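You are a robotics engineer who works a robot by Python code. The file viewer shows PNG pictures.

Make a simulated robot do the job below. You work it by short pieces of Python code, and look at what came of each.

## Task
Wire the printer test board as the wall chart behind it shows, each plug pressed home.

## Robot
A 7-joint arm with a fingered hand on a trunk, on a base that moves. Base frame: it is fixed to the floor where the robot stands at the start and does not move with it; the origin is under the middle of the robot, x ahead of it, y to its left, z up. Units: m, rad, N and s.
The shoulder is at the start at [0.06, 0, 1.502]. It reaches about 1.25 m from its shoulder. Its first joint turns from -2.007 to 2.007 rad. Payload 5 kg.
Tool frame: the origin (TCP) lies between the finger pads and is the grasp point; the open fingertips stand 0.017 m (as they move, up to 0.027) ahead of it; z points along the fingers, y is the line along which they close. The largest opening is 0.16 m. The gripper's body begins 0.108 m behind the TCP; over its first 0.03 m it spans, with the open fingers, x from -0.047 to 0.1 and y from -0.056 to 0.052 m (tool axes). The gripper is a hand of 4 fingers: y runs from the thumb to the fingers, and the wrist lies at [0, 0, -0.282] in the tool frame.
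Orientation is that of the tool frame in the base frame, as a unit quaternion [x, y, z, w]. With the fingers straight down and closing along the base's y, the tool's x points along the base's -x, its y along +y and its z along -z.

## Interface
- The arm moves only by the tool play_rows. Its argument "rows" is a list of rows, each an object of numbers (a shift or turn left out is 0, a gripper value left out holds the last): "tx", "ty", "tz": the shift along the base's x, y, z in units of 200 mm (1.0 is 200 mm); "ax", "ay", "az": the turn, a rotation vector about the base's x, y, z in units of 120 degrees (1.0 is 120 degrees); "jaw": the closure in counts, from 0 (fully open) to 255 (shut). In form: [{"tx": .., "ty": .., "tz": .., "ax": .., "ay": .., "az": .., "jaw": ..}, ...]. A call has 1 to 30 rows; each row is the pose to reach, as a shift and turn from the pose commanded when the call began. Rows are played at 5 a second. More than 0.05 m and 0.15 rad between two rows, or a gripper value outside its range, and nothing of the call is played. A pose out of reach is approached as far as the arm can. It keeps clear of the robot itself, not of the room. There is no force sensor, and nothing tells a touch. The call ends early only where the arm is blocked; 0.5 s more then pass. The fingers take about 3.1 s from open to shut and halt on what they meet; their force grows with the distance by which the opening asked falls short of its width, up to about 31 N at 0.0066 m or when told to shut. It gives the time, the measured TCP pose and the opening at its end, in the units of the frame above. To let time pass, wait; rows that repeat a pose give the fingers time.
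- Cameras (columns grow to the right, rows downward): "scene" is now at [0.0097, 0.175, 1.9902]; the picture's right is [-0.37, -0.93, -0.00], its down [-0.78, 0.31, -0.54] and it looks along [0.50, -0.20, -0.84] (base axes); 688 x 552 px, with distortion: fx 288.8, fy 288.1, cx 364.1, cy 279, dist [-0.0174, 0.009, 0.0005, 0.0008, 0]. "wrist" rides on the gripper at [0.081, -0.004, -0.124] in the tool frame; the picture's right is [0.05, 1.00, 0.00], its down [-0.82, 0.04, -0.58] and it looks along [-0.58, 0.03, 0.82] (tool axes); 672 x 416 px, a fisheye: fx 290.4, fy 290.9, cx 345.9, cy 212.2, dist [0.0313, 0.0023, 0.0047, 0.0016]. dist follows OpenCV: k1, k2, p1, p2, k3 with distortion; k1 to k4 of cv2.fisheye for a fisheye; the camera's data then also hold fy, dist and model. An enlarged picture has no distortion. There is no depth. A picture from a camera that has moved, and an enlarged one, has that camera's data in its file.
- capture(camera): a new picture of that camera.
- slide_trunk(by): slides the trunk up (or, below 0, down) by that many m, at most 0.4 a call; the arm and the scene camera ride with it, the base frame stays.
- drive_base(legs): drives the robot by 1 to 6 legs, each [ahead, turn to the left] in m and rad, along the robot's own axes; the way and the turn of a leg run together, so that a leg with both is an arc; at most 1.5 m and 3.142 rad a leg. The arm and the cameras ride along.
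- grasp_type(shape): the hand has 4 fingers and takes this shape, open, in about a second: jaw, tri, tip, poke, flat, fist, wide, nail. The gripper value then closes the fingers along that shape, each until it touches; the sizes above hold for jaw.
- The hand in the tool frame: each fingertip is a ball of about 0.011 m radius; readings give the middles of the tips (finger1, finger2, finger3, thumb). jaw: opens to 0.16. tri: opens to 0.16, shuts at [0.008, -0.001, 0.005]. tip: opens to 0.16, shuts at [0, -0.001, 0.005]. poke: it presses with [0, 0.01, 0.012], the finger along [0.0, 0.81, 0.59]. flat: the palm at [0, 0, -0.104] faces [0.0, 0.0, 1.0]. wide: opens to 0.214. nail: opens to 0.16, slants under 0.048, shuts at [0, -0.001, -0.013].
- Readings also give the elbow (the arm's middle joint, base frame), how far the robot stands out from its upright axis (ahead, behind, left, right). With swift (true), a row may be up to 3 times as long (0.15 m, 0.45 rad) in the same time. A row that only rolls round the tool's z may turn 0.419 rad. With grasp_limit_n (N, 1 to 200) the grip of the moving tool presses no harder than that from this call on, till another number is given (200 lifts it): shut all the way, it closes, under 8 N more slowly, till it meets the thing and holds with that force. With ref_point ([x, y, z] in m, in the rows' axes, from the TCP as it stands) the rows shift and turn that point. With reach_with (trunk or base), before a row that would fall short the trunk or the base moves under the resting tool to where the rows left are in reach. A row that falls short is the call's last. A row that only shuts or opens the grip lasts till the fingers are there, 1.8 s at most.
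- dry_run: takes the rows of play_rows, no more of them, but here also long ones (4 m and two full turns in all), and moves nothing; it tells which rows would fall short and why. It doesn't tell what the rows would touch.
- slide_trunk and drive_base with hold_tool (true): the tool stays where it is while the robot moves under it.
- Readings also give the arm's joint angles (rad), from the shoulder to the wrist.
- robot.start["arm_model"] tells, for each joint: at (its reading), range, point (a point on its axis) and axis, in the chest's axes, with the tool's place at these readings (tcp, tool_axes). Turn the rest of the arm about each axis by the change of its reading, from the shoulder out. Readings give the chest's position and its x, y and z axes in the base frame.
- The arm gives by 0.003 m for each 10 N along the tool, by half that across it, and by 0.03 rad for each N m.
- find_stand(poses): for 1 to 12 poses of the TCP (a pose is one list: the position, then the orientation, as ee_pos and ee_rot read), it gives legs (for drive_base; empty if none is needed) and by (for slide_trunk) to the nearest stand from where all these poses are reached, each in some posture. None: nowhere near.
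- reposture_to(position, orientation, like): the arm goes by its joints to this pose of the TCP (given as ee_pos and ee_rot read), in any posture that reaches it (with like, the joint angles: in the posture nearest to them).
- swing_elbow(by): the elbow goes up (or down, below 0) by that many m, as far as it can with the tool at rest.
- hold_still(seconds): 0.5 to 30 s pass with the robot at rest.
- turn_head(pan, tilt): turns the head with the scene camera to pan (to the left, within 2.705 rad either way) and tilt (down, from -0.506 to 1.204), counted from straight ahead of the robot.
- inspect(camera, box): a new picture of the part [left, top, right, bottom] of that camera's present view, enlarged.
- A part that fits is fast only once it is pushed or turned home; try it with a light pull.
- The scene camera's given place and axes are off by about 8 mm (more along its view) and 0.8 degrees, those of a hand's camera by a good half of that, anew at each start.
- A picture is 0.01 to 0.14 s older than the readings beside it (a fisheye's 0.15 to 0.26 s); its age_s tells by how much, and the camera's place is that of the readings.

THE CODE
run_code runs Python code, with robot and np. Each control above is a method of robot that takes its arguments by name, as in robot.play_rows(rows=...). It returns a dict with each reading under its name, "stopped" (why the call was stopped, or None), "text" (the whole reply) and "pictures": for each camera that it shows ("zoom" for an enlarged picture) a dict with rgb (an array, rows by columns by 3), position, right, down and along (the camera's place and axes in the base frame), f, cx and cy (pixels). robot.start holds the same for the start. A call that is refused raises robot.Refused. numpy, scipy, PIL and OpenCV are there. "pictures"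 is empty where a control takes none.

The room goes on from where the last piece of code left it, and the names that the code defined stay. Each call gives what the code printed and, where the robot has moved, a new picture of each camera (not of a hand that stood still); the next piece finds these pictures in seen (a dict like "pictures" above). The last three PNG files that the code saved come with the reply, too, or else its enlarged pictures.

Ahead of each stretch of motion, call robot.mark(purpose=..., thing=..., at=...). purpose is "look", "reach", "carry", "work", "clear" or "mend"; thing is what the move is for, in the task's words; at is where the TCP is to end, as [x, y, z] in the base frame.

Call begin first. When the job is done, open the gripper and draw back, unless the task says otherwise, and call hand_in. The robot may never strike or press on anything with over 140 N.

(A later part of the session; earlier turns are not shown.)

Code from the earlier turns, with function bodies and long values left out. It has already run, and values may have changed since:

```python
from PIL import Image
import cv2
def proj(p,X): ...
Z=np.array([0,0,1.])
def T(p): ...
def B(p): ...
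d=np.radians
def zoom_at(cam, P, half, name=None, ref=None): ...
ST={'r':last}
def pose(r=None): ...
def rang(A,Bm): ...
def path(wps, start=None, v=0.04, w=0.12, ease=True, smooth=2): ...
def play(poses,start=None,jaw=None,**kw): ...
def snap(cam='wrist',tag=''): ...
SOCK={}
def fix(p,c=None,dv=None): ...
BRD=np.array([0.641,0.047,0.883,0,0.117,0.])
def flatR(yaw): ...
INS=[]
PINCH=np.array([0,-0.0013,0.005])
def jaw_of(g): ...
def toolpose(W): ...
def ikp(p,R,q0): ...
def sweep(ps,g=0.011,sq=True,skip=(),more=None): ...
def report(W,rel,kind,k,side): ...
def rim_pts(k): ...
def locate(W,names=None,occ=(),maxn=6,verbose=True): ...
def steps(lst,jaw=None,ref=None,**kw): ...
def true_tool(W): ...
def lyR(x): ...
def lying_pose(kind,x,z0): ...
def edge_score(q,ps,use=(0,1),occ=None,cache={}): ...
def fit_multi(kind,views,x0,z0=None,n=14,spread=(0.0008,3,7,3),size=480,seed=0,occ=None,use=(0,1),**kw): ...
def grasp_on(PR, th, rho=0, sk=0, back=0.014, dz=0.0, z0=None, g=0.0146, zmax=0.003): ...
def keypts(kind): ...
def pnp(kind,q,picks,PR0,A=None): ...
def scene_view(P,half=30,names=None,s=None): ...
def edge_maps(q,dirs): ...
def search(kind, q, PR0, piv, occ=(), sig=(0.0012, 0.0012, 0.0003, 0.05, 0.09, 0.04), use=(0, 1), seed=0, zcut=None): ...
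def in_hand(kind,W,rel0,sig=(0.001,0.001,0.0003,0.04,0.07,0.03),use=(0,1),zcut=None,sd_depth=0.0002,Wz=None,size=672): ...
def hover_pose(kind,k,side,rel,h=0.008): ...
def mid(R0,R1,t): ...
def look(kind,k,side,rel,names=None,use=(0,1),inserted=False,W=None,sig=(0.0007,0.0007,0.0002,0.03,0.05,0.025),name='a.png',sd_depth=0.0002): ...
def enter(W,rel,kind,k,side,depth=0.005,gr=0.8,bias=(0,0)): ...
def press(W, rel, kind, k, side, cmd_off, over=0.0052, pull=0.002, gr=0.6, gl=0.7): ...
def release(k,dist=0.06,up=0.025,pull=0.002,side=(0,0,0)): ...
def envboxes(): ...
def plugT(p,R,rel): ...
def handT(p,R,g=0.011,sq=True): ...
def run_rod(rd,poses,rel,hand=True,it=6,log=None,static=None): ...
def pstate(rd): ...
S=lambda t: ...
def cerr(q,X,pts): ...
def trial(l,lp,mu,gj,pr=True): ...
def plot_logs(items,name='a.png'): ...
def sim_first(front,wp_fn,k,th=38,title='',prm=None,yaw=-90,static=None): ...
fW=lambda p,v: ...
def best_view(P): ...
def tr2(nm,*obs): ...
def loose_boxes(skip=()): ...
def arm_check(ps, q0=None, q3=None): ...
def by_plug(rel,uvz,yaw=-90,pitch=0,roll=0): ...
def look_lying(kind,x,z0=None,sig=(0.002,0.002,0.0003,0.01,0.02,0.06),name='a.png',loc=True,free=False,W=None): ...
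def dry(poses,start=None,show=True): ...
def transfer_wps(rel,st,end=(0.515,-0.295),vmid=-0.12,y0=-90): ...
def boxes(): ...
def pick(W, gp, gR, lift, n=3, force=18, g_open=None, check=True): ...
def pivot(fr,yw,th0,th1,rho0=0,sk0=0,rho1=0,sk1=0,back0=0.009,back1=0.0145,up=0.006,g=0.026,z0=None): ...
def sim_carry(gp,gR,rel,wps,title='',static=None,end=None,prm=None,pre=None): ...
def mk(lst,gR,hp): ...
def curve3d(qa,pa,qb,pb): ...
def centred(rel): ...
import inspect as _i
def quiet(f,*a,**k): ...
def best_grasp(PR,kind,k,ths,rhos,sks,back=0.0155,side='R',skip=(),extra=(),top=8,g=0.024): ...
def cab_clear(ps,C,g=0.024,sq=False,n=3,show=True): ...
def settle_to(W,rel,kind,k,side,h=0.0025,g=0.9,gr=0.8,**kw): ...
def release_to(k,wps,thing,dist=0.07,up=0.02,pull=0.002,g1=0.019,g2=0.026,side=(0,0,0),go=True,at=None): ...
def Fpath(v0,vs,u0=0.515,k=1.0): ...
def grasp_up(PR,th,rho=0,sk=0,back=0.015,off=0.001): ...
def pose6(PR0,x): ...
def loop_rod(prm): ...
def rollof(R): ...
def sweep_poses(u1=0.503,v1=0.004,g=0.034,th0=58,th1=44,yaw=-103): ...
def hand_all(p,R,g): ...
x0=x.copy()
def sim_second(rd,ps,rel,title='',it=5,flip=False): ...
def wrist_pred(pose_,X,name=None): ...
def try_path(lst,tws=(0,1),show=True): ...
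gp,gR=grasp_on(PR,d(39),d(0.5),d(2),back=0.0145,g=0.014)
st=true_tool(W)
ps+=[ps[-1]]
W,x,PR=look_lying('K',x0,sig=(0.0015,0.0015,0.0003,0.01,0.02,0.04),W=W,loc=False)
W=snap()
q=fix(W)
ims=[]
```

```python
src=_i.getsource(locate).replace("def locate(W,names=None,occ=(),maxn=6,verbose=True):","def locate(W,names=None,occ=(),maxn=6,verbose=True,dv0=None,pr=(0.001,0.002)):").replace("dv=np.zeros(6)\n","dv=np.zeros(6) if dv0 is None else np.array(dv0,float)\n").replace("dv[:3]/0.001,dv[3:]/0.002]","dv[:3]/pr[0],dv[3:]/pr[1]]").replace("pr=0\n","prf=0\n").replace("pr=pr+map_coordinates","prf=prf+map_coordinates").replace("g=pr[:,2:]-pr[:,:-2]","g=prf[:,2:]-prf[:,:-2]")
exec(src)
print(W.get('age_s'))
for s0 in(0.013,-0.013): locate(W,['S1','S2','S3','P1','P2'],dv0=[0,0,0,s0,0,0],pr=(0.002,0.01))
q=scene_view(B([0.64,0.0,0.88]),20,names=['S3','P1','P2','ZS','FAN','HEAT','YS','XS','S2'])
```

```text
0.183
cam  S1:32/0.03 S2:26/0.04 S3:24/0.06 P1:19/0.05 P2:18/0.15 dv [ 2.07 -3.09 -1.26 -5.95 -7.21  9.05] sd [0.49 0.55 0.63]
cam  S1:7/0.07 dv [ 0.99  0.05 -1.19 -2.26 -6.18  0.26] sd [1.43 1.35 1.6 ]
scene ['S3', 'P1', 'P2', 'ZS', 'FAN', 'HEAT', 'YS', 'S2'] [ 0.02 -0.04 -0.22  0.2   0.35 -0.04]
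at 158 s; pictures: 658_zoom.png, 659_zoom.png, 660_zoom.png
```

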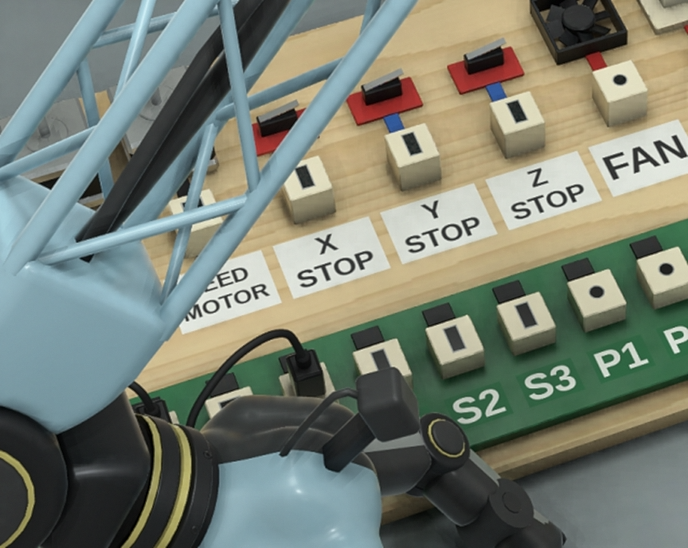

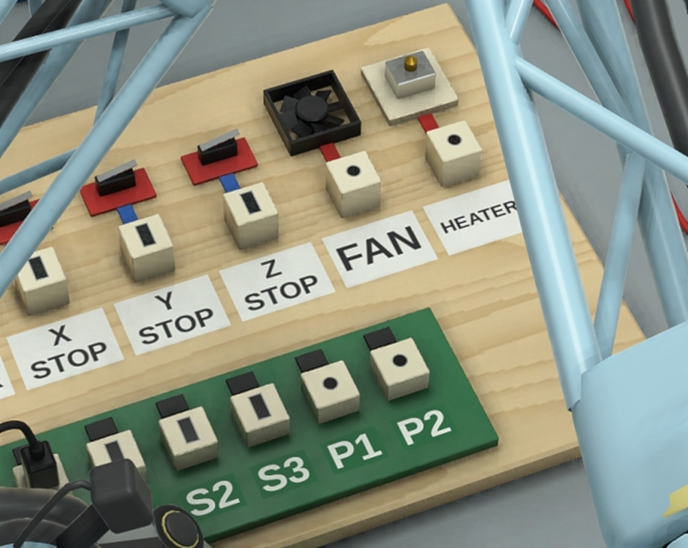

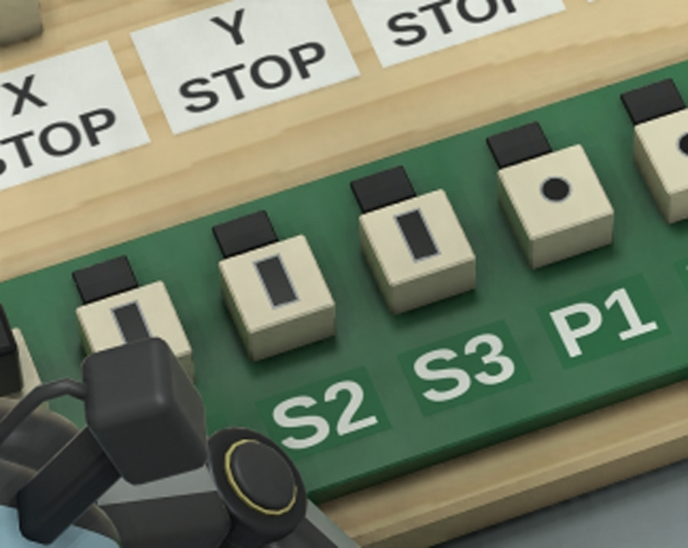

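```python
locate(W,['S1','S2','S3','P1','P2'],dv0=[0,0,0,0.013,0,0],pr=(0.002,0.01))
W,x,PR=look_lying('K',x0,sig=(0.0015,0.0015,0.0003,0.01,0.02,0.04),W=W,loc=False);print(T(true_tool(W)[0]),T(toolpose(W)[0]))
gp,gR=grasp_on(PR,d(39),d(0.5),d(2),back=0.0145,g=0.014,dz=-0.0004);rel=(gR.T@(PR[0]-gp),gR.T@PR[1]);print(T(gp))
hp=hover_pose('K','ZM','L',rel,0.008);bk=-hp[1][:,2]
wps=mk([(0.505,0.03,0.91,0.04),(0.53,0.07,0.99,0.4),(0.60,0.13,1.045,0.85)],gR,hp)+[(hp[0]+bk*0.095+Z*0.035,hp[1])]
lift=path(wps,(gp,gR));lift+=[lift[-1]];sweep(lift,0.011,True);arm_check(lift);print(T(lift[-1][0]),len(lift),dry(lift))
```

```text
cam  S1:29/0.04 S2:26/0.02 S3:28/0.07 P1:22/0.07 P2:19/0.13 dv [ 2.08 -2.8  -1.07 -5.23 -8.02 10.54] sd [0.48 0.51 0.62]
search 0.64 (next -) [ -0.6   0.4   0.2 -10.3  -5.4   7.3]
search 0.65 (next -) [ 0.   0.   0.2 -4.6  1.9  5.6]
plug front [0.5024 0.0087 0.8577] yaw,pitch,roll [-102.    -0.7   89.2] lift mm -0.8
[0.5061 0.0264 0.8717] [0.5072 0.0278 0.8701]
  pinch over axis mm 5.6, finger3 over table mm -7.8, hand elevation 38
[0.5056 0.0271 0.8663]
  min clearance [((3.7, 'f3tip', 'table'), 0), ((26.8, 'f3tip', 'table'), 1), ((40.6, 'f3tip', 'table'), 2)]
  wrist max z near shelf None max u 0.563 max v 0.238
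  DRY: would fall short: row 16, 17 (row 16: joint 4 at its end (1 is at the shoulder); short by 0.014 m and 0.122 rad; another posture of the arm reaches the last pose; with reach_with the robot looks for a
[0.6885 0.1608 1.0345] 21 False
at 158 s; pictures: scene, wrist, a.png
```

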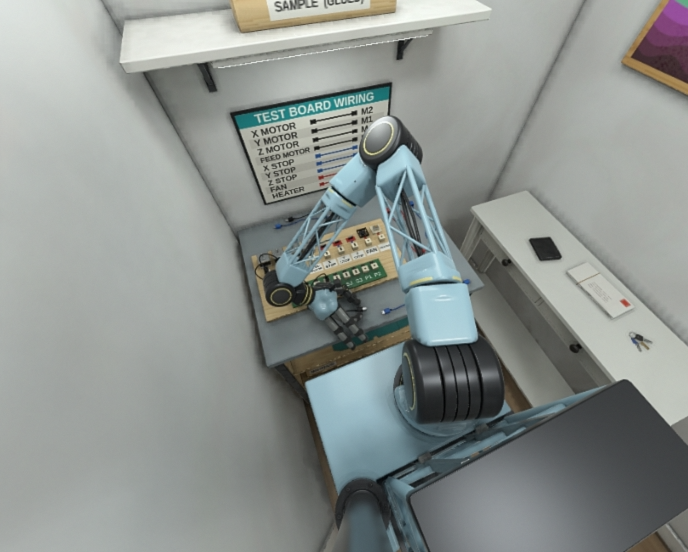

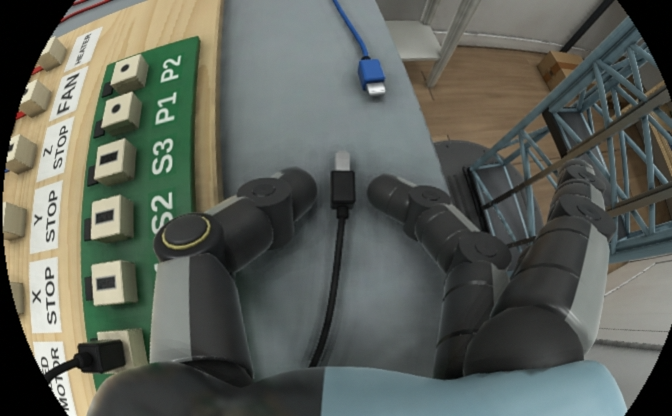

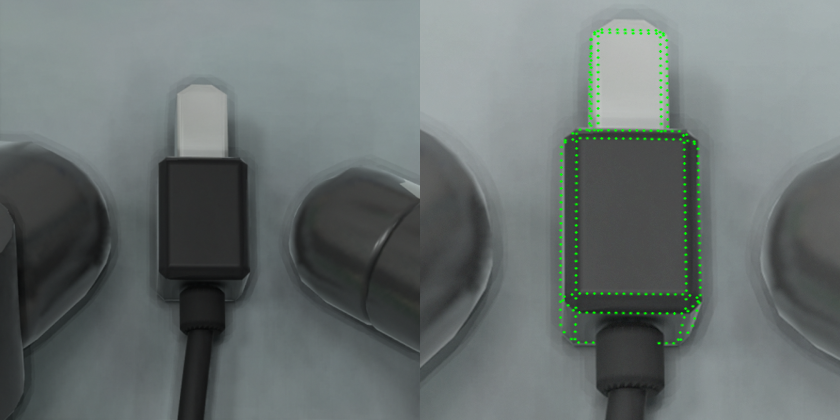

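```python
def ypR(R0,yaw0,yaw,pitch):
    # turn the tool as its plug goes from lying at yaw0 to (yaw,pitch)
    return lyR([0,0,0,d(yaw),d(pitch),0])@flatR(d(yaw0)).T@R0
y0=np.degrees(x[3]);print(np.degrees(rang(ypR(gR,y0,-179.5,90),hp[1])))
def mkyp(lst): return [(B(w[:3]),ypR(gR,y0,w[3],w[4])) for w in lst]
pre=(hp[0]+bk*0.045+Z*0.075,hp[1]);print(T(pre[0]))
wps=mkyp([(0.506,0.03,0.91,y0-3,3),(0.54,0.07,0.99,-135,30),(0.625,0.125,1.05,-168,58)])+[pre]
lift=path(wps,(gp,gR));lift+=[lift[-1]];sweep(lift,0.011,True);arm_check(lift);print(T(lift[-1][0]),len(lift),dry(lift+[hp]))
qq=ST['r']['joint angles']
for p,R in lift[::4]+[hp]:
    qq=ikp(p,R,qq)[0];print(np.round(qq,2),T(p-R[:,2]*0.282))
print([j['range'] for j in robot.start['arm_model']['joints']] if 'joints' in robot.start['arm_model'] else robot.start['arm_model'].keys())
```

```text
1.9790954767560804
[0.72   0.1622 1.0356]
  min clearance [((5.0, 'f3tip', 'table'), 0), ((32.0, 'f3tip', 'table'), 1), ((49.6, 'f3tip', 'table'), 2)]
  wrist max z near shelf None max u 0.622 max v 0.237
[0.72   0.1622 1.0356] 22 True
[-0.33  0.93  0.2   2.2  -0.9   1.02 -1.5 ] [0.5665 0.2373 1.0645]
[-0.2   0.65  0.2   2.25 -0.6   0.88 -1.65] [0.6043 0.1826 1.1933]
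[-0.08  0.48  0.2   2.27 -0.29  0.71 -1.72] [0.6182 0.1264 1.2717]
[-0.05  0.34  0.2   2.3  -0.1   0.51 -1.57] [0.6043 0.1088 1.3266]
[-0.11  0.33  0.2   2.38 -0.98  0.12 -0.43] [0.5651 0.1244 1.312 ]
[-0.19  0.45  0.2   2.42  0.64 -0.47 -1.89] [0.5424 0.1545 1.2546]
[-0.17  0.73  0.2   2.33  0.47 -0.64 -1.77] [0.5708 0.1557 1.1447]
dict_keys(['at', 'range', 'point', 'axis', 'slides', 'tcp', 'tool_axes'])
at 158 s; pictures: scene, wrist
```

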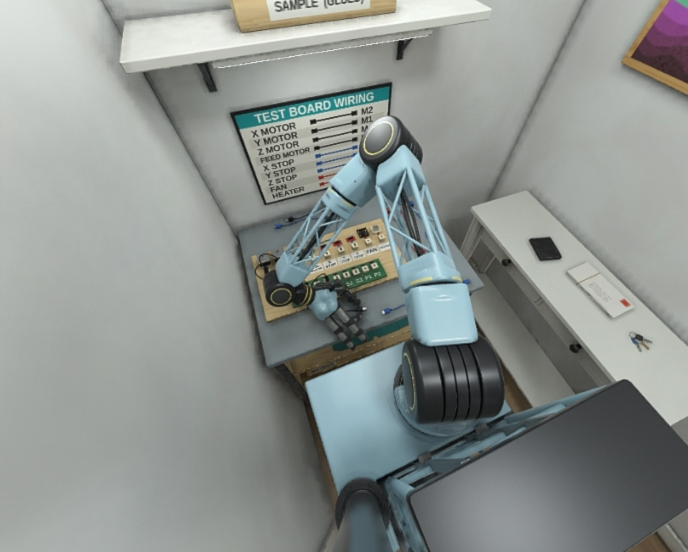

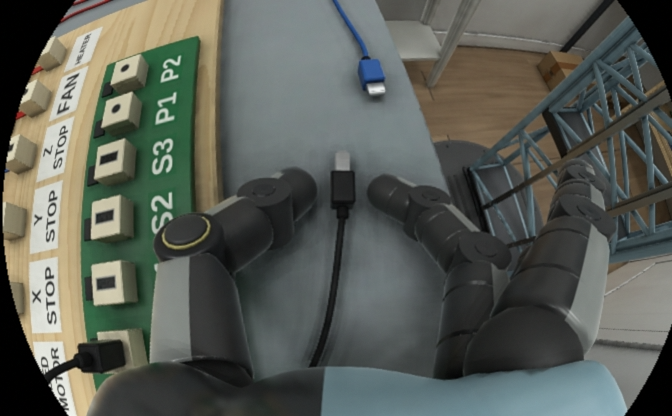

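```python
st=pose();ps=[((st[0]+gp)/2,gR),(gp,gR),(gp,gR),(gp,gR)];jw=[jaw_of(0.027)]*2+[255]*(2+len(lift))
robot.mark(purpose='carry',thing='Z MOTOR lead plug',at=list(hp[0]))
if dry(ps+lift,st):
    play(ps+lift,st,jw,grasp_limit_n=14)
    def centred2(rel):
        t,R=rel;k=1+int(abs(R[1,2])>abs(R[1,1]));c=R.T@(PINCH-t);return t+np.array([0,c[k]*R[1,k]+0.001,0]),R
    W,rel=look('K','ZM','L',centred2(rel),names=['ZM','FM','XS'],sig=(0.0012,0.0012,0.0003,0.04,0.04,0.07))
    z=zoom_at('scene',B([0.70,0.19,0.96]),65,'b.png')
```

```text
t 164.5 stop None uvz [0.7209 0.1606 1.0358] gap 0.0106 q [0.667, 1.007, 1.269, 2.421, -2.154, 1.114, 0.469] elbow [ 0.51 -0.23  1.51] chest z 1.2523
 err mm [ 0.9 -1.6  0.2] rot [ 0.0021 -0.0019 -0.0078]
search 0.55 (next 0.55) [-0.9 -3.4  0.1 -9.1 19.6 -7.8]
d [ -0.01  -0.19  -0.05 -25.24  -8.85   0.81] depth -0.04 rms 0.47 n 157
 theta 38.6 rho 87.0 skew 2.6  pinch in plug mm [-13.8   6.1   2.6] tip in tool [10.75 -4.87 28.36]
cam  ZM:24/0.09 FM:25/0.12 XS:29/0.06 dv [ 1.91 -0.7   0.6  -0.32  2.42  0.5 ] sd [0.45 0.43 0.35]
tip - socket mm [-27.73  -3.73 119.56] front [-27.85  -3.66 131.39] rot err deg [-0.38 -0.56  1.6 ]
at 164 s; pictures: scene, wrist, a.png, b.png
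```

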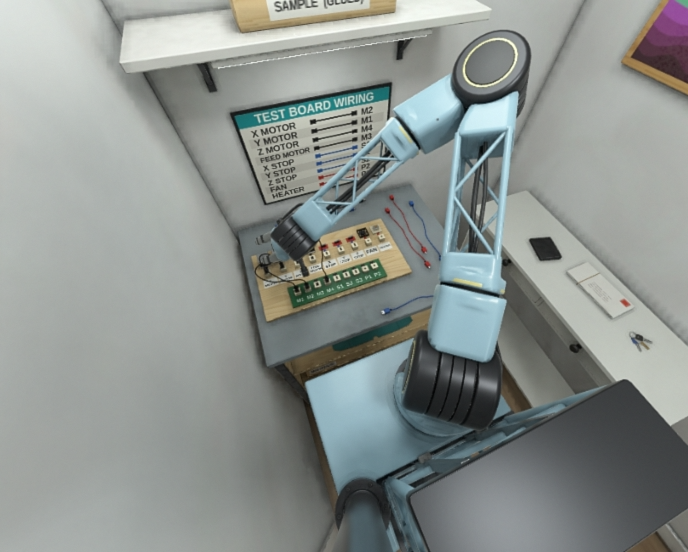

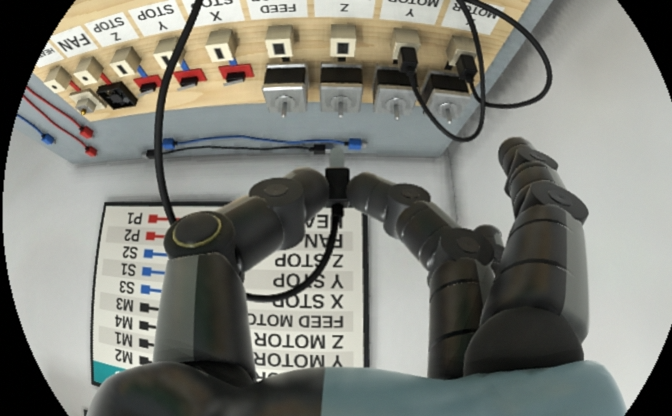

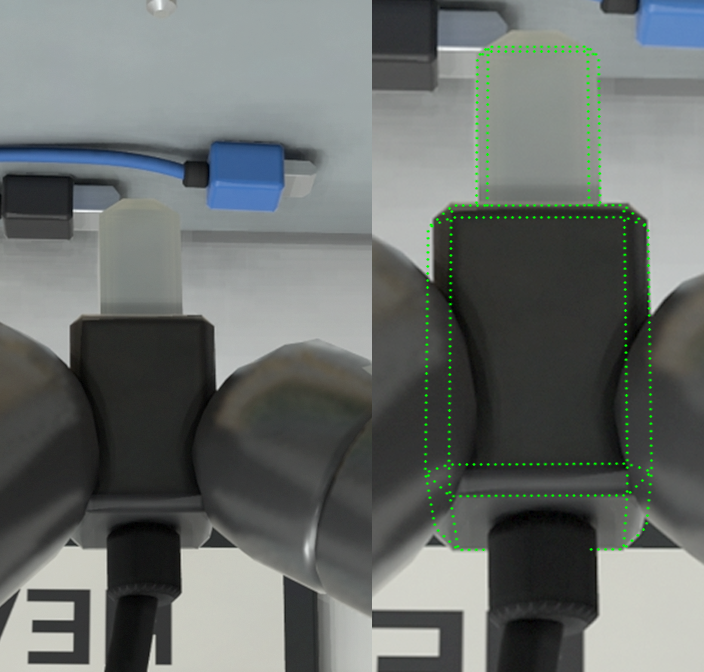

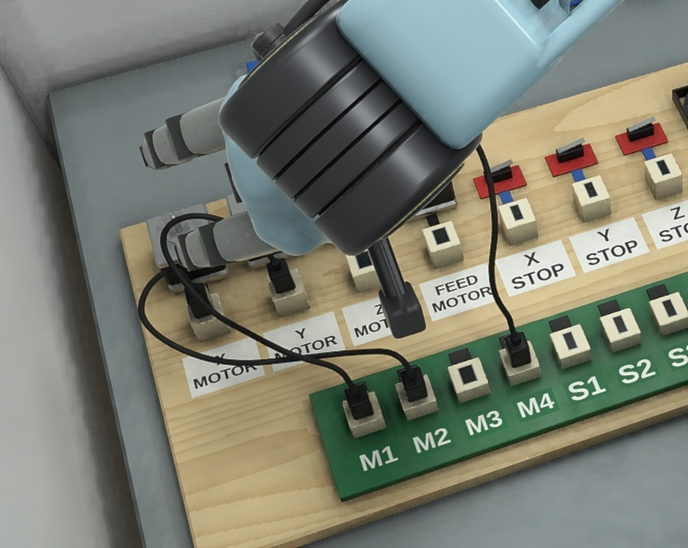

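```python
st=true_tool(W);hp=hover_pose('K','ZM','L',rel,0.0095);bk=-hp[1][:,2]
ps=path([(hp[0]+bk*0.03+Z*0.02,hp[1]),hp],st,v=0.03);ps+=[ps[-1]]
if dry(ps,st):
    play(ps,st,255,grasp_limit_n=14)
    W,rel=look('K','ZM','L',rel,names=['ZM','FM','XS'],sig=(0.0007,0.0007,0.0002,0.03,0.025,0.05))
```

```text
t 166.4 stop None uvz [0.7504 0.1652 0.9259] gap 0.0103 q [0.56, 1.21, 1.068, 2.318, -2.377, 1.161, 0.543] elbow [ 0.57 -0.22  1.41] chest z 1.2532
 err mm [ 2.4 -1.2 -0.6] rot [-0.0009  0.0002  0.002 ]
search 0.58 (next -) [-0.   0.4  0.  21.6 12.6  6.8]
d [-0.    0.12  0.02  7.77  5.76  2.85] depth 0.02 rms 0.43 n 181
 theta 39.2 rho 86.3 skew 3.7  pinch in plug mm [-13.8   6.2   2. ] tip in tool [10.95 -4.97 28.2 ]
cam  ZM:25/0.05 FM:26/0.11 XS:28/0.05 dv [ 1.4   0.15  1.1  -0.89  1.    1.24] sd [0.31 0.32 0.27]
tip - socket mm [ 1.08 -0.23  8.79] front [ 1.18 -0.03 20.62] rot err deg [-0.96  0.48 -1.55]
at 167 s; pictures: scene, wrist, a.png
```

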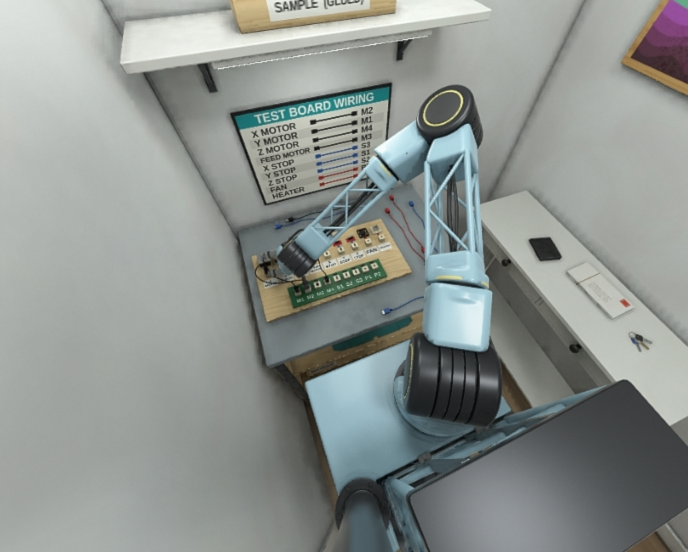

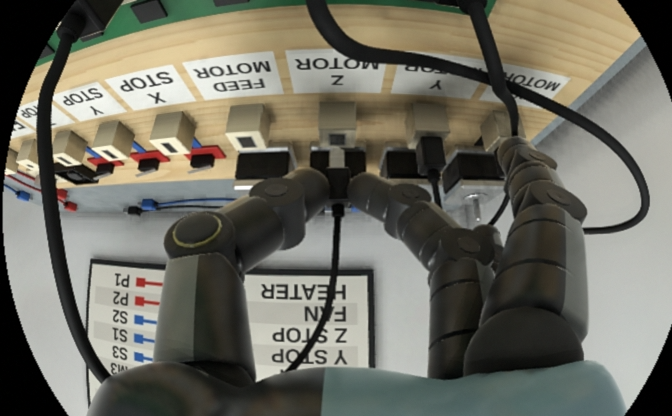

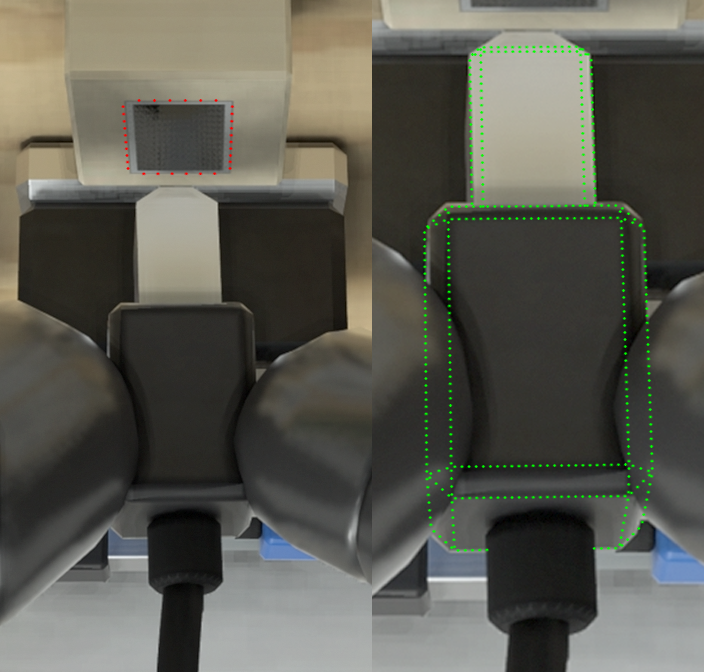

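```python
robot.mark(purpose='work',thing='Z MOTOR plug',at=list(hover_pose('K','ZM','L',rel,-0.0118)[0]))
e,er,tip=report(W,rel,'K','ZM','L');P,R=true_tool(W);a,b=0.0004-e[0],-e[1];rr=tuple(-er*0.8)
r=steps([(a,b,z-e[2],*rr) for z in(0.0055,0.0035,0.0015,0.0,0.0)],ref=tip-P)
W,rel2=look('K','ZM','L',rel,names=['ZM','FM','XS'],sig=(0.0007,0.0007,0.0002,0.03,0.025,0.05),inserted=True)
```

```text
tip - socket mm [ 1.08 -0.23  8.79] front [ 1.18 -0.03 20.62] rot err deg [-0.96  0.48 -1.55]
t 167.9 stop None uvz [0.7476 0.1661 0.9165] gap 0.0093 q [0.567, 1.225, 1.052, 2.321, -2.416, 1.147, 0.545] elbow [ 0.57 -0.22  1.4 ] chest z 1.2532
search 0.72 (next -) [ 0.3  0.1  0.1 -6.   6.5  0.2]
d [-0.11  0.09  0.08 20.54  9.2   9.43] depth 0.12 rms 0.48 n 134
 theta 39.7 rho 85.3 skew 4.6  pinch in plug mm [-14.1   6.3   1.9] tip in tool [11.24 -5.29 28.37]
cam  ZM:17/0.02 FM:32/0.08 XS:29/0.09 dv [ 1.26  0.81  0.37 -1.16  0.72  0.34] sd [0.3  0.32 0.29]
tip - socket mm [-0.53  0.71  0.01] front [-0.34  0.97 11.83] rot err deg [-1.27  0.92 -1.24]
at 168 s; pictures: scene, wrist, a.png
```

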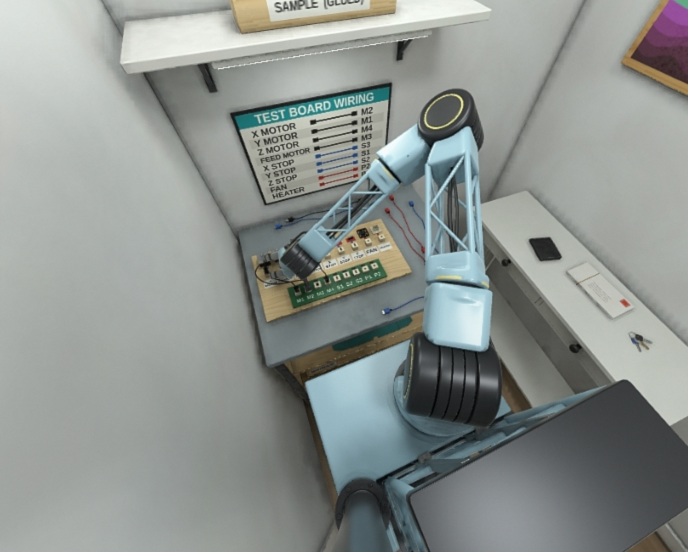

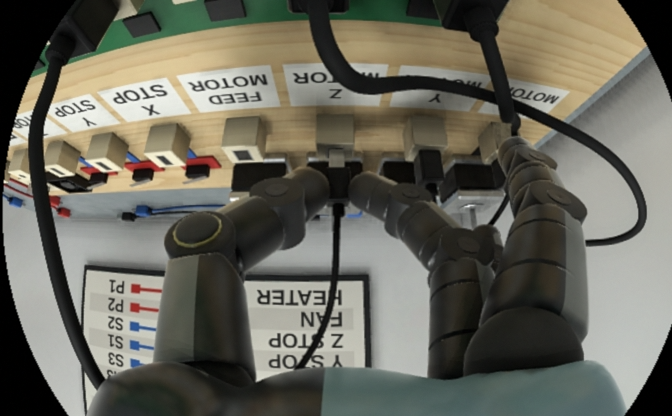

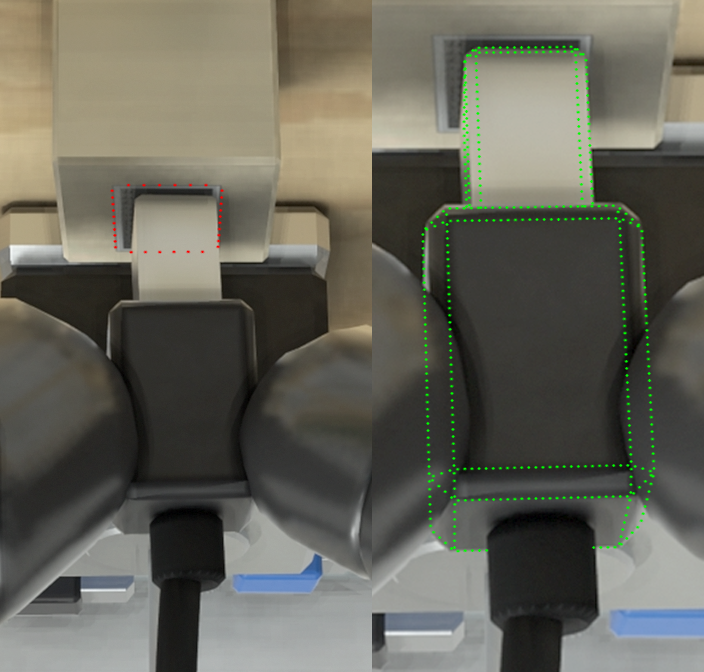

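```python
e,er,tip=report(W,rel2,'K','ZM','L');P,R=true_tool(W);rr=tuple(-er*0.6)
r=steps([(0.0006,-0.0007,z,*rr) for z in(-0.001,-0.003,-0.005,-0.005)],ref=tip-P)
W,rel2=look('K','ZM','L',rel2,names=['FM','XS'],sig=(0.0007,0.0007,0.0002,0.03,0.025,0.05),inserted=True)
```

```text
tip - socket mm [-0.53  0.71  0.01] front [-0.34  0.97 11.83] rot err deg [-1.27  0.92 -1.24]
t 169.1 stop None uvz [0.7469 0.165  0.9125] gap 0.01 q [0.579, 1.237, 1.042, 2.33, -2.463, 1.141, 0.557] elbow [ 0.57 -0.23  1.4 ] chest z 1.2532
search 0.73 (next 0.72) [-0.6  0.1 -0.1 -7.1 -9.6  2.8]
d [  0.03  -0.01  -0.11 -10.38  -1.     2.37] depth -0.11 rms 0.41 n 133
 theta 40.0 rho 86.0 skew 4.0  pinch in plug mm [-13.5   6.3   1.7] tip in tool [11.   -4.75 27.87]
cam  FM:28/0.09 XS:30/0.04 dv [ 0.84  0.09  0.39 -0.54  0.62  1.2 ] sd [0.33 0.34 0.47]
tip - socket mm [-1.11  0.52 -2.82] front [-1.03  0.47  9.01] rot err deg [0.27 0.4  0.53]
at 169 s; pictures: scene, wrist, a.png
```

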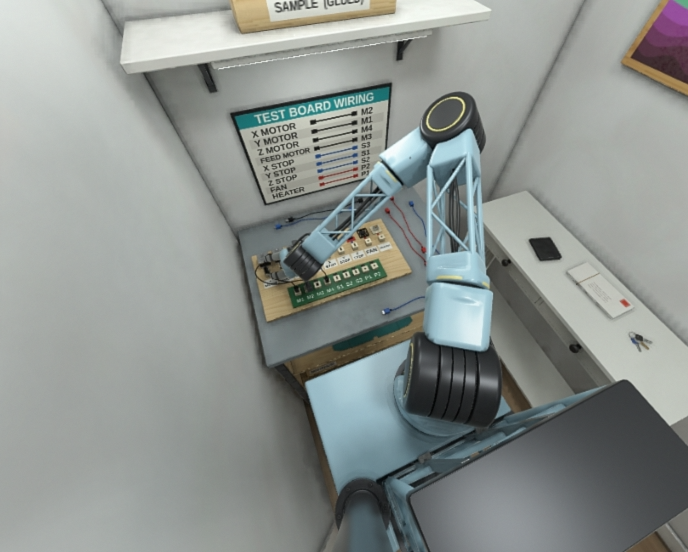

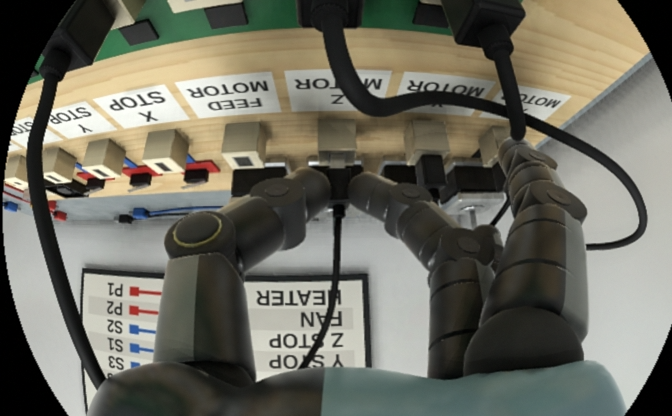

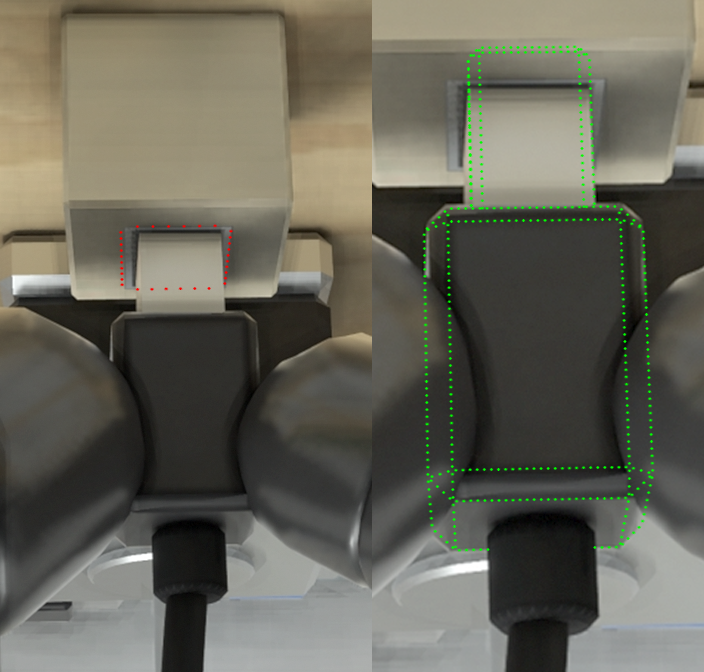

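```python
r=press(W,rel2,'K','ZM','L',0.0018)
W,rel3=look('K','ZM','L',rel2,names=['FM','XS'],sig=(0.001,0.0007,0.0002,0.03,0.025,0.05),inserted=True);print(W['rd']['fingertips'])
```

```text
tip - socket mm [-1.11  0.52 -2.82] front [-1.03  0.47  9.01] rot err deg [0.27 0.4  0.53]
t 170.8 stop None uvz [0.7486 0.1637 0.9051] gap 0.0105 q [0.572, 1.248, 1.028, 2.323, -2.473, 1.141, 0.56] elbow [ 0.57 -0.23  1.39] chest z 1.2529
search 0.72 (next -) [  0.3   0.5  -0.1  24.7   9.4 -32.8]
d [  0.13  -0.09  -0.17 -19.71  -9.26  -0.36] depth -0.22 rms 0.42 n 89
 theta 38.1 rho 86.0 skew 4.0  pinch in plug mm [-13.6   5.8   1.3] tip in tool [10.69 -4.36 28.06]
cam  FM:27/0.05 XS:30/0.03 dv [ 1.2  -0.57  0.02  0.11  0.5   1.28] sd [0.31 0.33 0.45]
tip - socket mm [  0.37   0.12 -12.11] front [ 0.09  0.13 -0.29] rot err deg [-0.02 -1.35  0.12]
[[0.0301, 0.0945, 0.004], [-0.0005, 0.0114, 0.0062], [-0.0299, 0.0956, 0.0034], [0.0, -0.0178, 0.0028]]
at 171 s; pictures: scene, wrist, a.png
```

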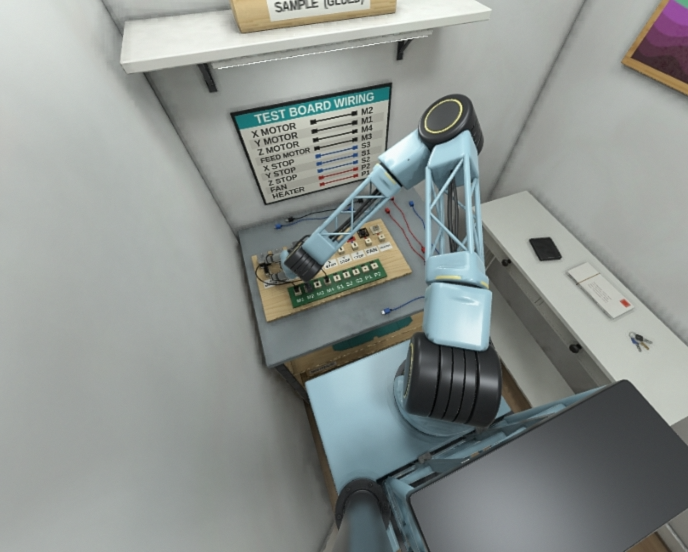

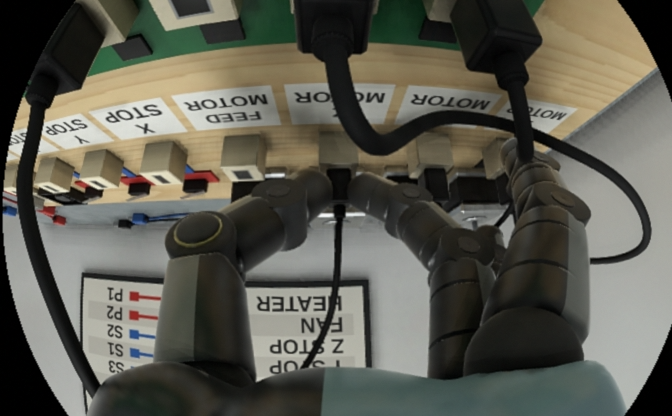

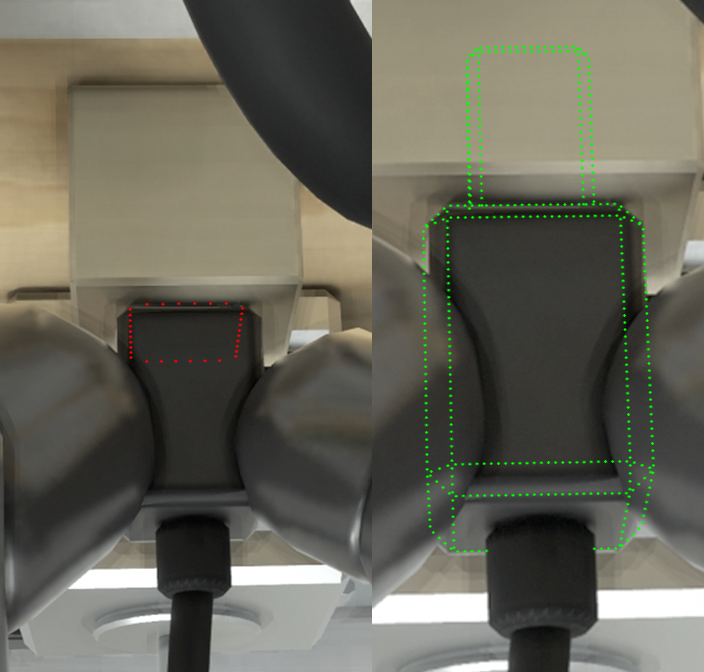

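```python
ps=release_to('ZM',[],'',dist=0.06,up=0.085,pull=0.002,g1=0.022,side=(0,0.015,0),go=False)
print([np.round(T(p),3).tolist() for p,R in ps])
if dry(ps,(pose()[0]+Z*0.002,pose()[1])): r=release_to('ZM',[],'',dist=0.06,up=0.085,pull=0.002,g1=0.022,side=(0,0.015,0))
z=zoom_at('scene',B([0.70,0.17,0.95]),65,'b.png')
print({k:np.round(np.r_[v[0],v[1]],3).tolist() for k,v in boxes().items() if 'wall' in k or 'chart' in k or 'table' in k or 'shelf' in k})
```

```text
min clearance [((27.6, 'thtip', 'bootZM'), 0), ((53.8, 'thtip', 'bootZM'), 1), ((59.7, 'f1tip', 'leftwall'), 4)]
  wrist max z near shelf None max u 0.569 max v 0.161
9 rows True
[[0.749, 0.164, 0.905], [0.747, 0.164, 0.907], [0.743, 0.165, 0.919], [0.733, 0.167, 0.952], [0.725, 0.17, 0.98], [0.718, 0.173, 1.008], [0.712, 0.175, 1.029], [0.71, 0.176, 1.036], [0.71, 0.176, 1.036]]
  min clearance [((27.6, 'thtip', 'bootZM'), 0), ((53.8, 'thtip', 'bootZM'), 1), ((59.7, 'f1tip', 'leftwall'), 4)]
  wrist max z near shelf None max u 0.569 max v 0.161
9 rows True
t 173.0 stop None uvz [0.7084 0.1758 1.0337] gap 0.024 q [0.642, 1.014, 1.265, 2.44, -2.182, 1.127, 0.527] elbow [ 0.52 -0.22  1.51] chest z 1.2516
 err mm [-2.1  0.1 -2.6] rot [-0.0025 -0.0065 -0.0034]
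{'table': [0.429, -0.443, 0.705, 1.027, 0.352, 0.851], 'backwall': [1.035, -2.0, 0.0, 2.0, 2.0, 3.0], 'leftwall': [-1.0, 0.371, 0.0, 2.0, 1.0, 3.0]}
at 173 s; pictures: scene, wrist, b.png
```

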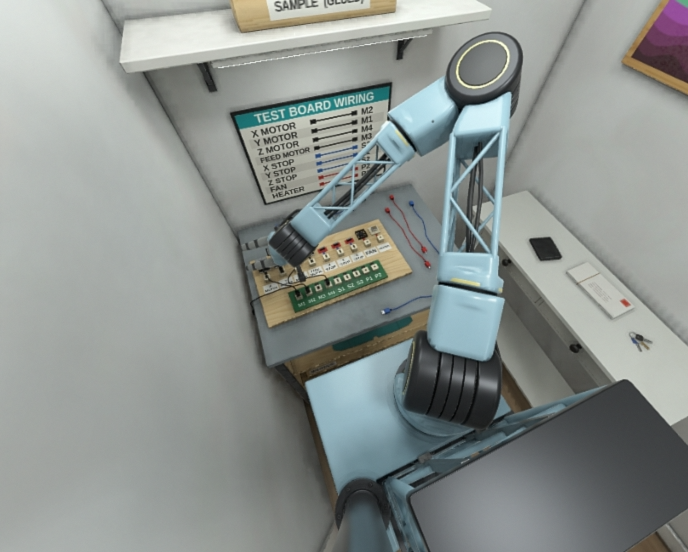

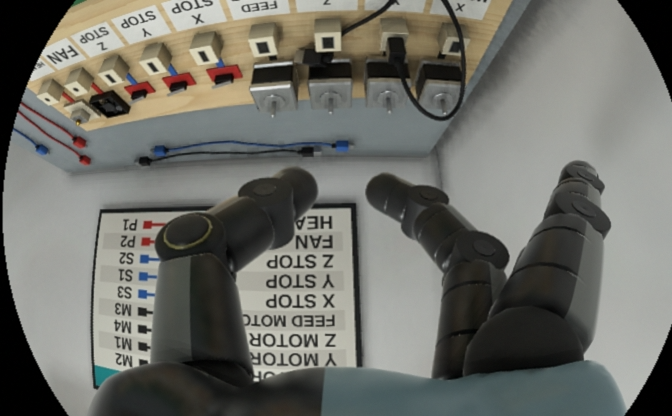

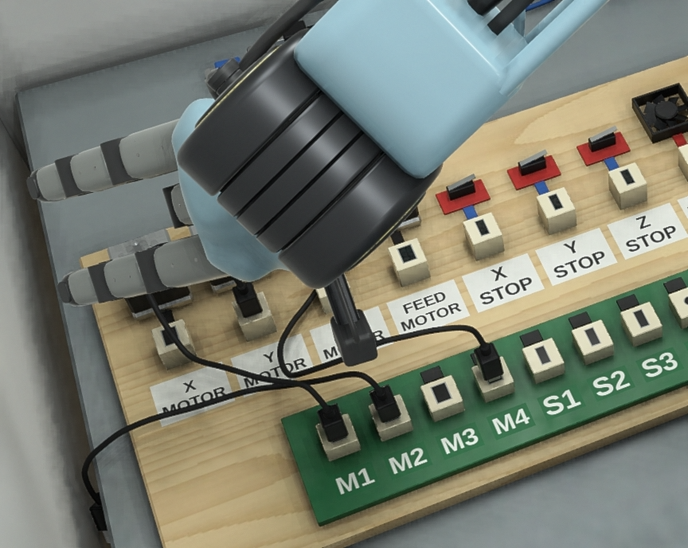

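```python
s=snap('scene');qs=fix(s);W=snap()
z1=zoom_at('scene',B([0.62,0.25,0.87]),50,'a.png',qs)
z2=zoom_at('scene',B([0.70,-0.06,0.87]),55,None,qs);im=z2['rgb'].copy()
for k in SOCK: cv2.circle(im,tuple(int(v) for v in proj(fix(z2),B(SOCK[k]))),3,(255,0,0),-1)
Image.fromarray(im).save('b.png')
wz=zoom_at('wrist',B([0.76,0.18,0.88]),100,'c.png',W)
print(ST['r']['text'][:1500])
```

```text
clock: 173.0
ee_pos: [0.7289, 0.0374, 1.0337]
ee_rot: [0.104, 0.934, -0.003, 0.342]
finger_gap: 0.024
shape: tip
fingertips: [[0.0299, 0.1265, -0.0163], [0.0004, 0.0233, 0.0074], [-0.0303, 0.1256, -0.0149], [0.0005, -0.0261, 0.0043]]
joint angles: [0.642, 1.014, 1.265, 2.44, -2.182, 1.127, 0.527]
elbow: [0.468, -0.3201, 1.5058]
joints allow a turn about the tool's z of: [2.967, -4.712]
trunk travel left (down, up): [-0.608, 0.382]
robot x, y, heading: [0.0905, -0.0179, -0.194]
stands out: [0.653, 0.31, 0.35, 0.35]
chest position: [0.0879, -0.0172, 1.2516]
chest axes: [[0.9822, -0.1876, 0.0003], [0.1876, 0.9822, -0.0001], [-0.0002, 0.0001, 1.0]]
head pan, tilt: [-0.379, 1.004]
at 174 s; pictures: a.png, b.png, c.png
```

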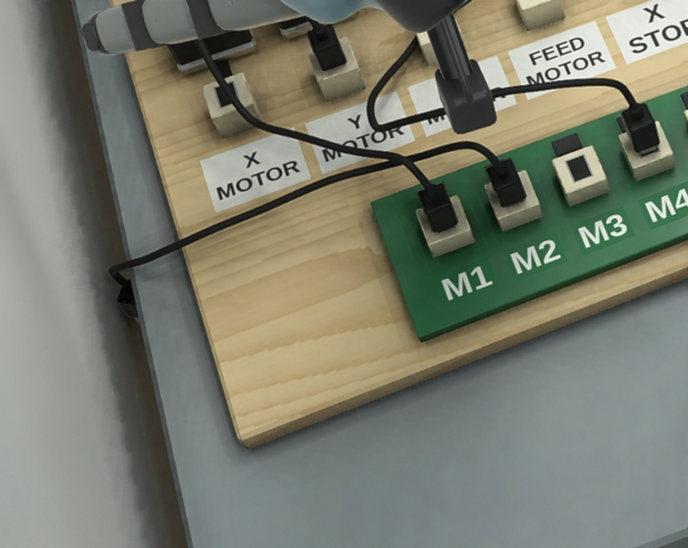

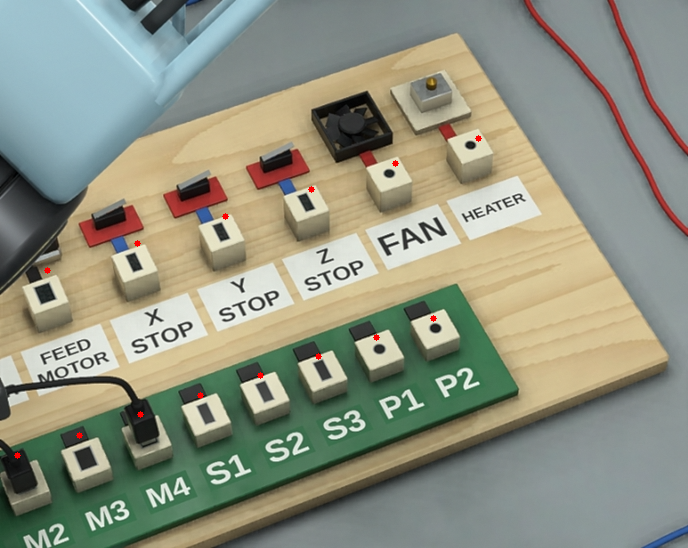

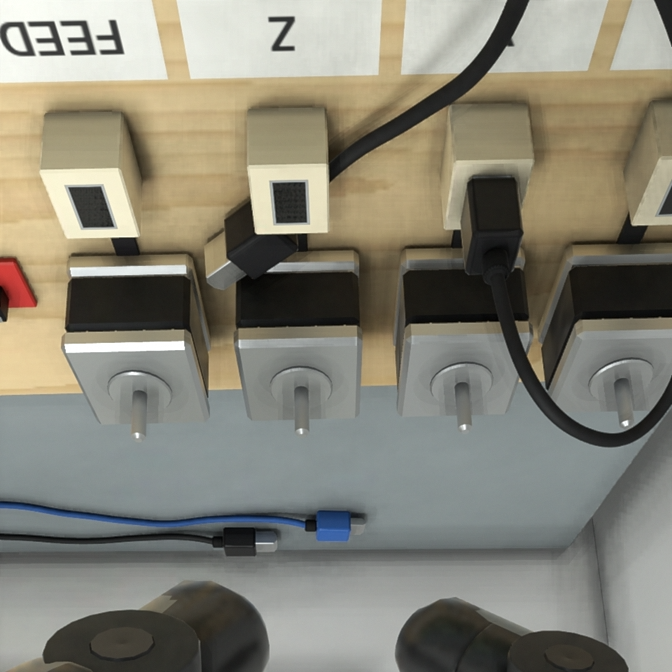

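```python
print(BRD,INS)
for k,v in boxes().items(): print(k,np.round(np.r_[v[0],v[1]],4).tolist(),end='; ')
```

```text
[ 0.6392  0.0515  0.8874 -0.0085  0.117  -0.    ] ['XM', 'M2', 'M1', 'YM', 'M4', 'ZM']
table [0.429, -0.443, 0.7046, 1.027, 0.352, 0.8507]; board [0.577, -0.222, 0.8046, 0.864, 0.319, 0.8666]; pcb [0.589, -0.126, 0.8046, 0.675, 0.224, 0.8716]; backwall [1.035, -2.0, 0.0, 2.0, 2.0, 3.0]; leftwall [-1.0, 0.371, 0.0, 2.0, 1.0, 3.0]; XM [0.7471, 0.2635, 0.8, 0.7691, 0.2855, 0.8874]; plugXM [0.7508, 0.2672, 0.8, 0.7654, 0.2818, 0.9074]; bootXM [0.7541, 0.2705, 0.8, 0.7621, 0.2785, 0.9154]; YM [0.7466, 0.2075, 0.8, 0.7686, 0.2295, 0.8874]; plugYM [0.7503, 0.2112, 0.8, 0.7649, 0.2258, 0.9074]; bootYM [0.7536, 0.2145, 0.8, 0.7616, 0.2225, 0.9154]; ZM [0.7462, 0.1515, 0.8, 0.7682, 0.1735, 0.8874]; plugZM [0.7499, 0.1552, 0.8, 0.7645, 0.1698, 0.9074]; bootZM [0.7532, 0.1585, 0.8, 0.7612, 0.1665, 0.9154]; FM [0.7457, 0.0955, 0.8, 0.7677, 0.1175, 0.8874]; XS [0.7452, 0.0395, 0.8, 0.7672, 0.0615, 0.8874]; YS [0.7447, -0.0165, 0.8, 0.7667, 0.0055, 0.8874]; ZS [0.7443, -0.0725, 0.8, 0.7663, -0.0505, 0.8874]; FAN [0.7438, -0.1285, 0.8, 0.7658, -0.1065, 0.8874]; HEAT [0.7433, -0.1845, 0.8, 0.7653, -0.1625, 0.8874]; M1 [0.6294, 0.1845, 0.8, 0.6514, 0.2065, 0.8874]; plugM1 [0.6331, 0.1882, 0.8, 0.6477, 0.2028, 0.9074]; bootM1 [0.6364, 0.1915, 0.8, 0.6444, 0.1995, 0.9154]; M2 [0.6291, 0.1485, 0.8, 0.6511, 0.1705, 0.8874]; plugM2 [0.6328, 0.1522, 0.8, 0.6474, 0.1668, 0.9074]; bootM2 [0.6361, 0.1555, 0.8, 0.6441, 0.1635, 0.9154]; M3 [0.6288, 0.1125, 0.8, 0.6508, 0.1345, 0.8874]; M4 [0.6285, 0.0765, 0.8, 0.6505, 0.0985, 0.8874]; plugM4 [0.6322, 0.0802, 0.8, 0.6468, 0.0948, 0.9074]; bootM4 [0.6355, 0.0835, 0.8, 0.6435, 0.0915, 0.9154]; S1 [0.6282, 0.0405, 0.8, 0.6502, 0.0625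, 0.8874]; S2 [0.6279, 0.0045, 0.8, 0.6499, 0.0265, 0.8874]; S3 [0.6276, -0.0315, 0.8, 0.6496, -0.0095, 0.8874]; P1 [0.6273, -0.0675, 0.8, 0.6493, -0.0455, 0.8874]; P2 [0.627, -0.1035, 0.8, 0.649, -0.0815, 0.8874]; motXM [0.7941, 0.2535, 0.8, 0.8371, 0.2955, 0.8991]; shaftXM [0.8121, 0.2715, 0.8, 0.8191, 0.2775, 0.9186]; motYM [0.7936, 0.1975, 0.8, 0.8366, 0.2395, 0.8991]; shaftYM [0.8116, 0.2155, 0.8, 0.8186, 0.2215, 0.9186]; motZM [0.7932, 0.1415, 0.8, 0.8362, 0.1835, 0.8991]; shaftZM [0.8112, 0.1595, 0.8, 0.8182, 0.1655, 0.9186]; motFM [0.7927, 0.0855, 0.8, 0.8357, 0.1275, 0.8991]; shaftFM [0.8107, 0.1035, 0.8, 0.8177, 0.1095, 0.9186]; swXS [0.7962, 0.0325, 0.8, 0.8162, 0.0685, 0.8696]; leverXS [0.8022, 0.0375, 0.8, 0.8122, 0.0615, 0.8826]; swYS [0.7957, -0.0235, 0.8, 0.8157, 0.0125, 0.8696]; leverYS [0.8017, -0.0185, 0.8, 0.8117, 0.0055, 0.8826]; swZS [0.7953, -0.0795, 0.8, 0.8153, -0.0435, 0.8696]; leverZS [0.8013, -0.0745, 0.8, 0.8113, -0.0505, 0.8826]; fan [0.7898, -0.1385, 0.8, 0.8318, -0.0965, 0.8786]; heat [0.7933, -0.1925, 0.8, 0.8303, -0.1545, 0.871]; heat2 [0.8023, -0.185, 0.8, 0.8203, -0.162, 0.883]; nozzle [0.8083, -0.1765, 0.8, 0.8143, -0.1705, 0.891];
at 174 s; pictures: none, as the robot has not moved
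```

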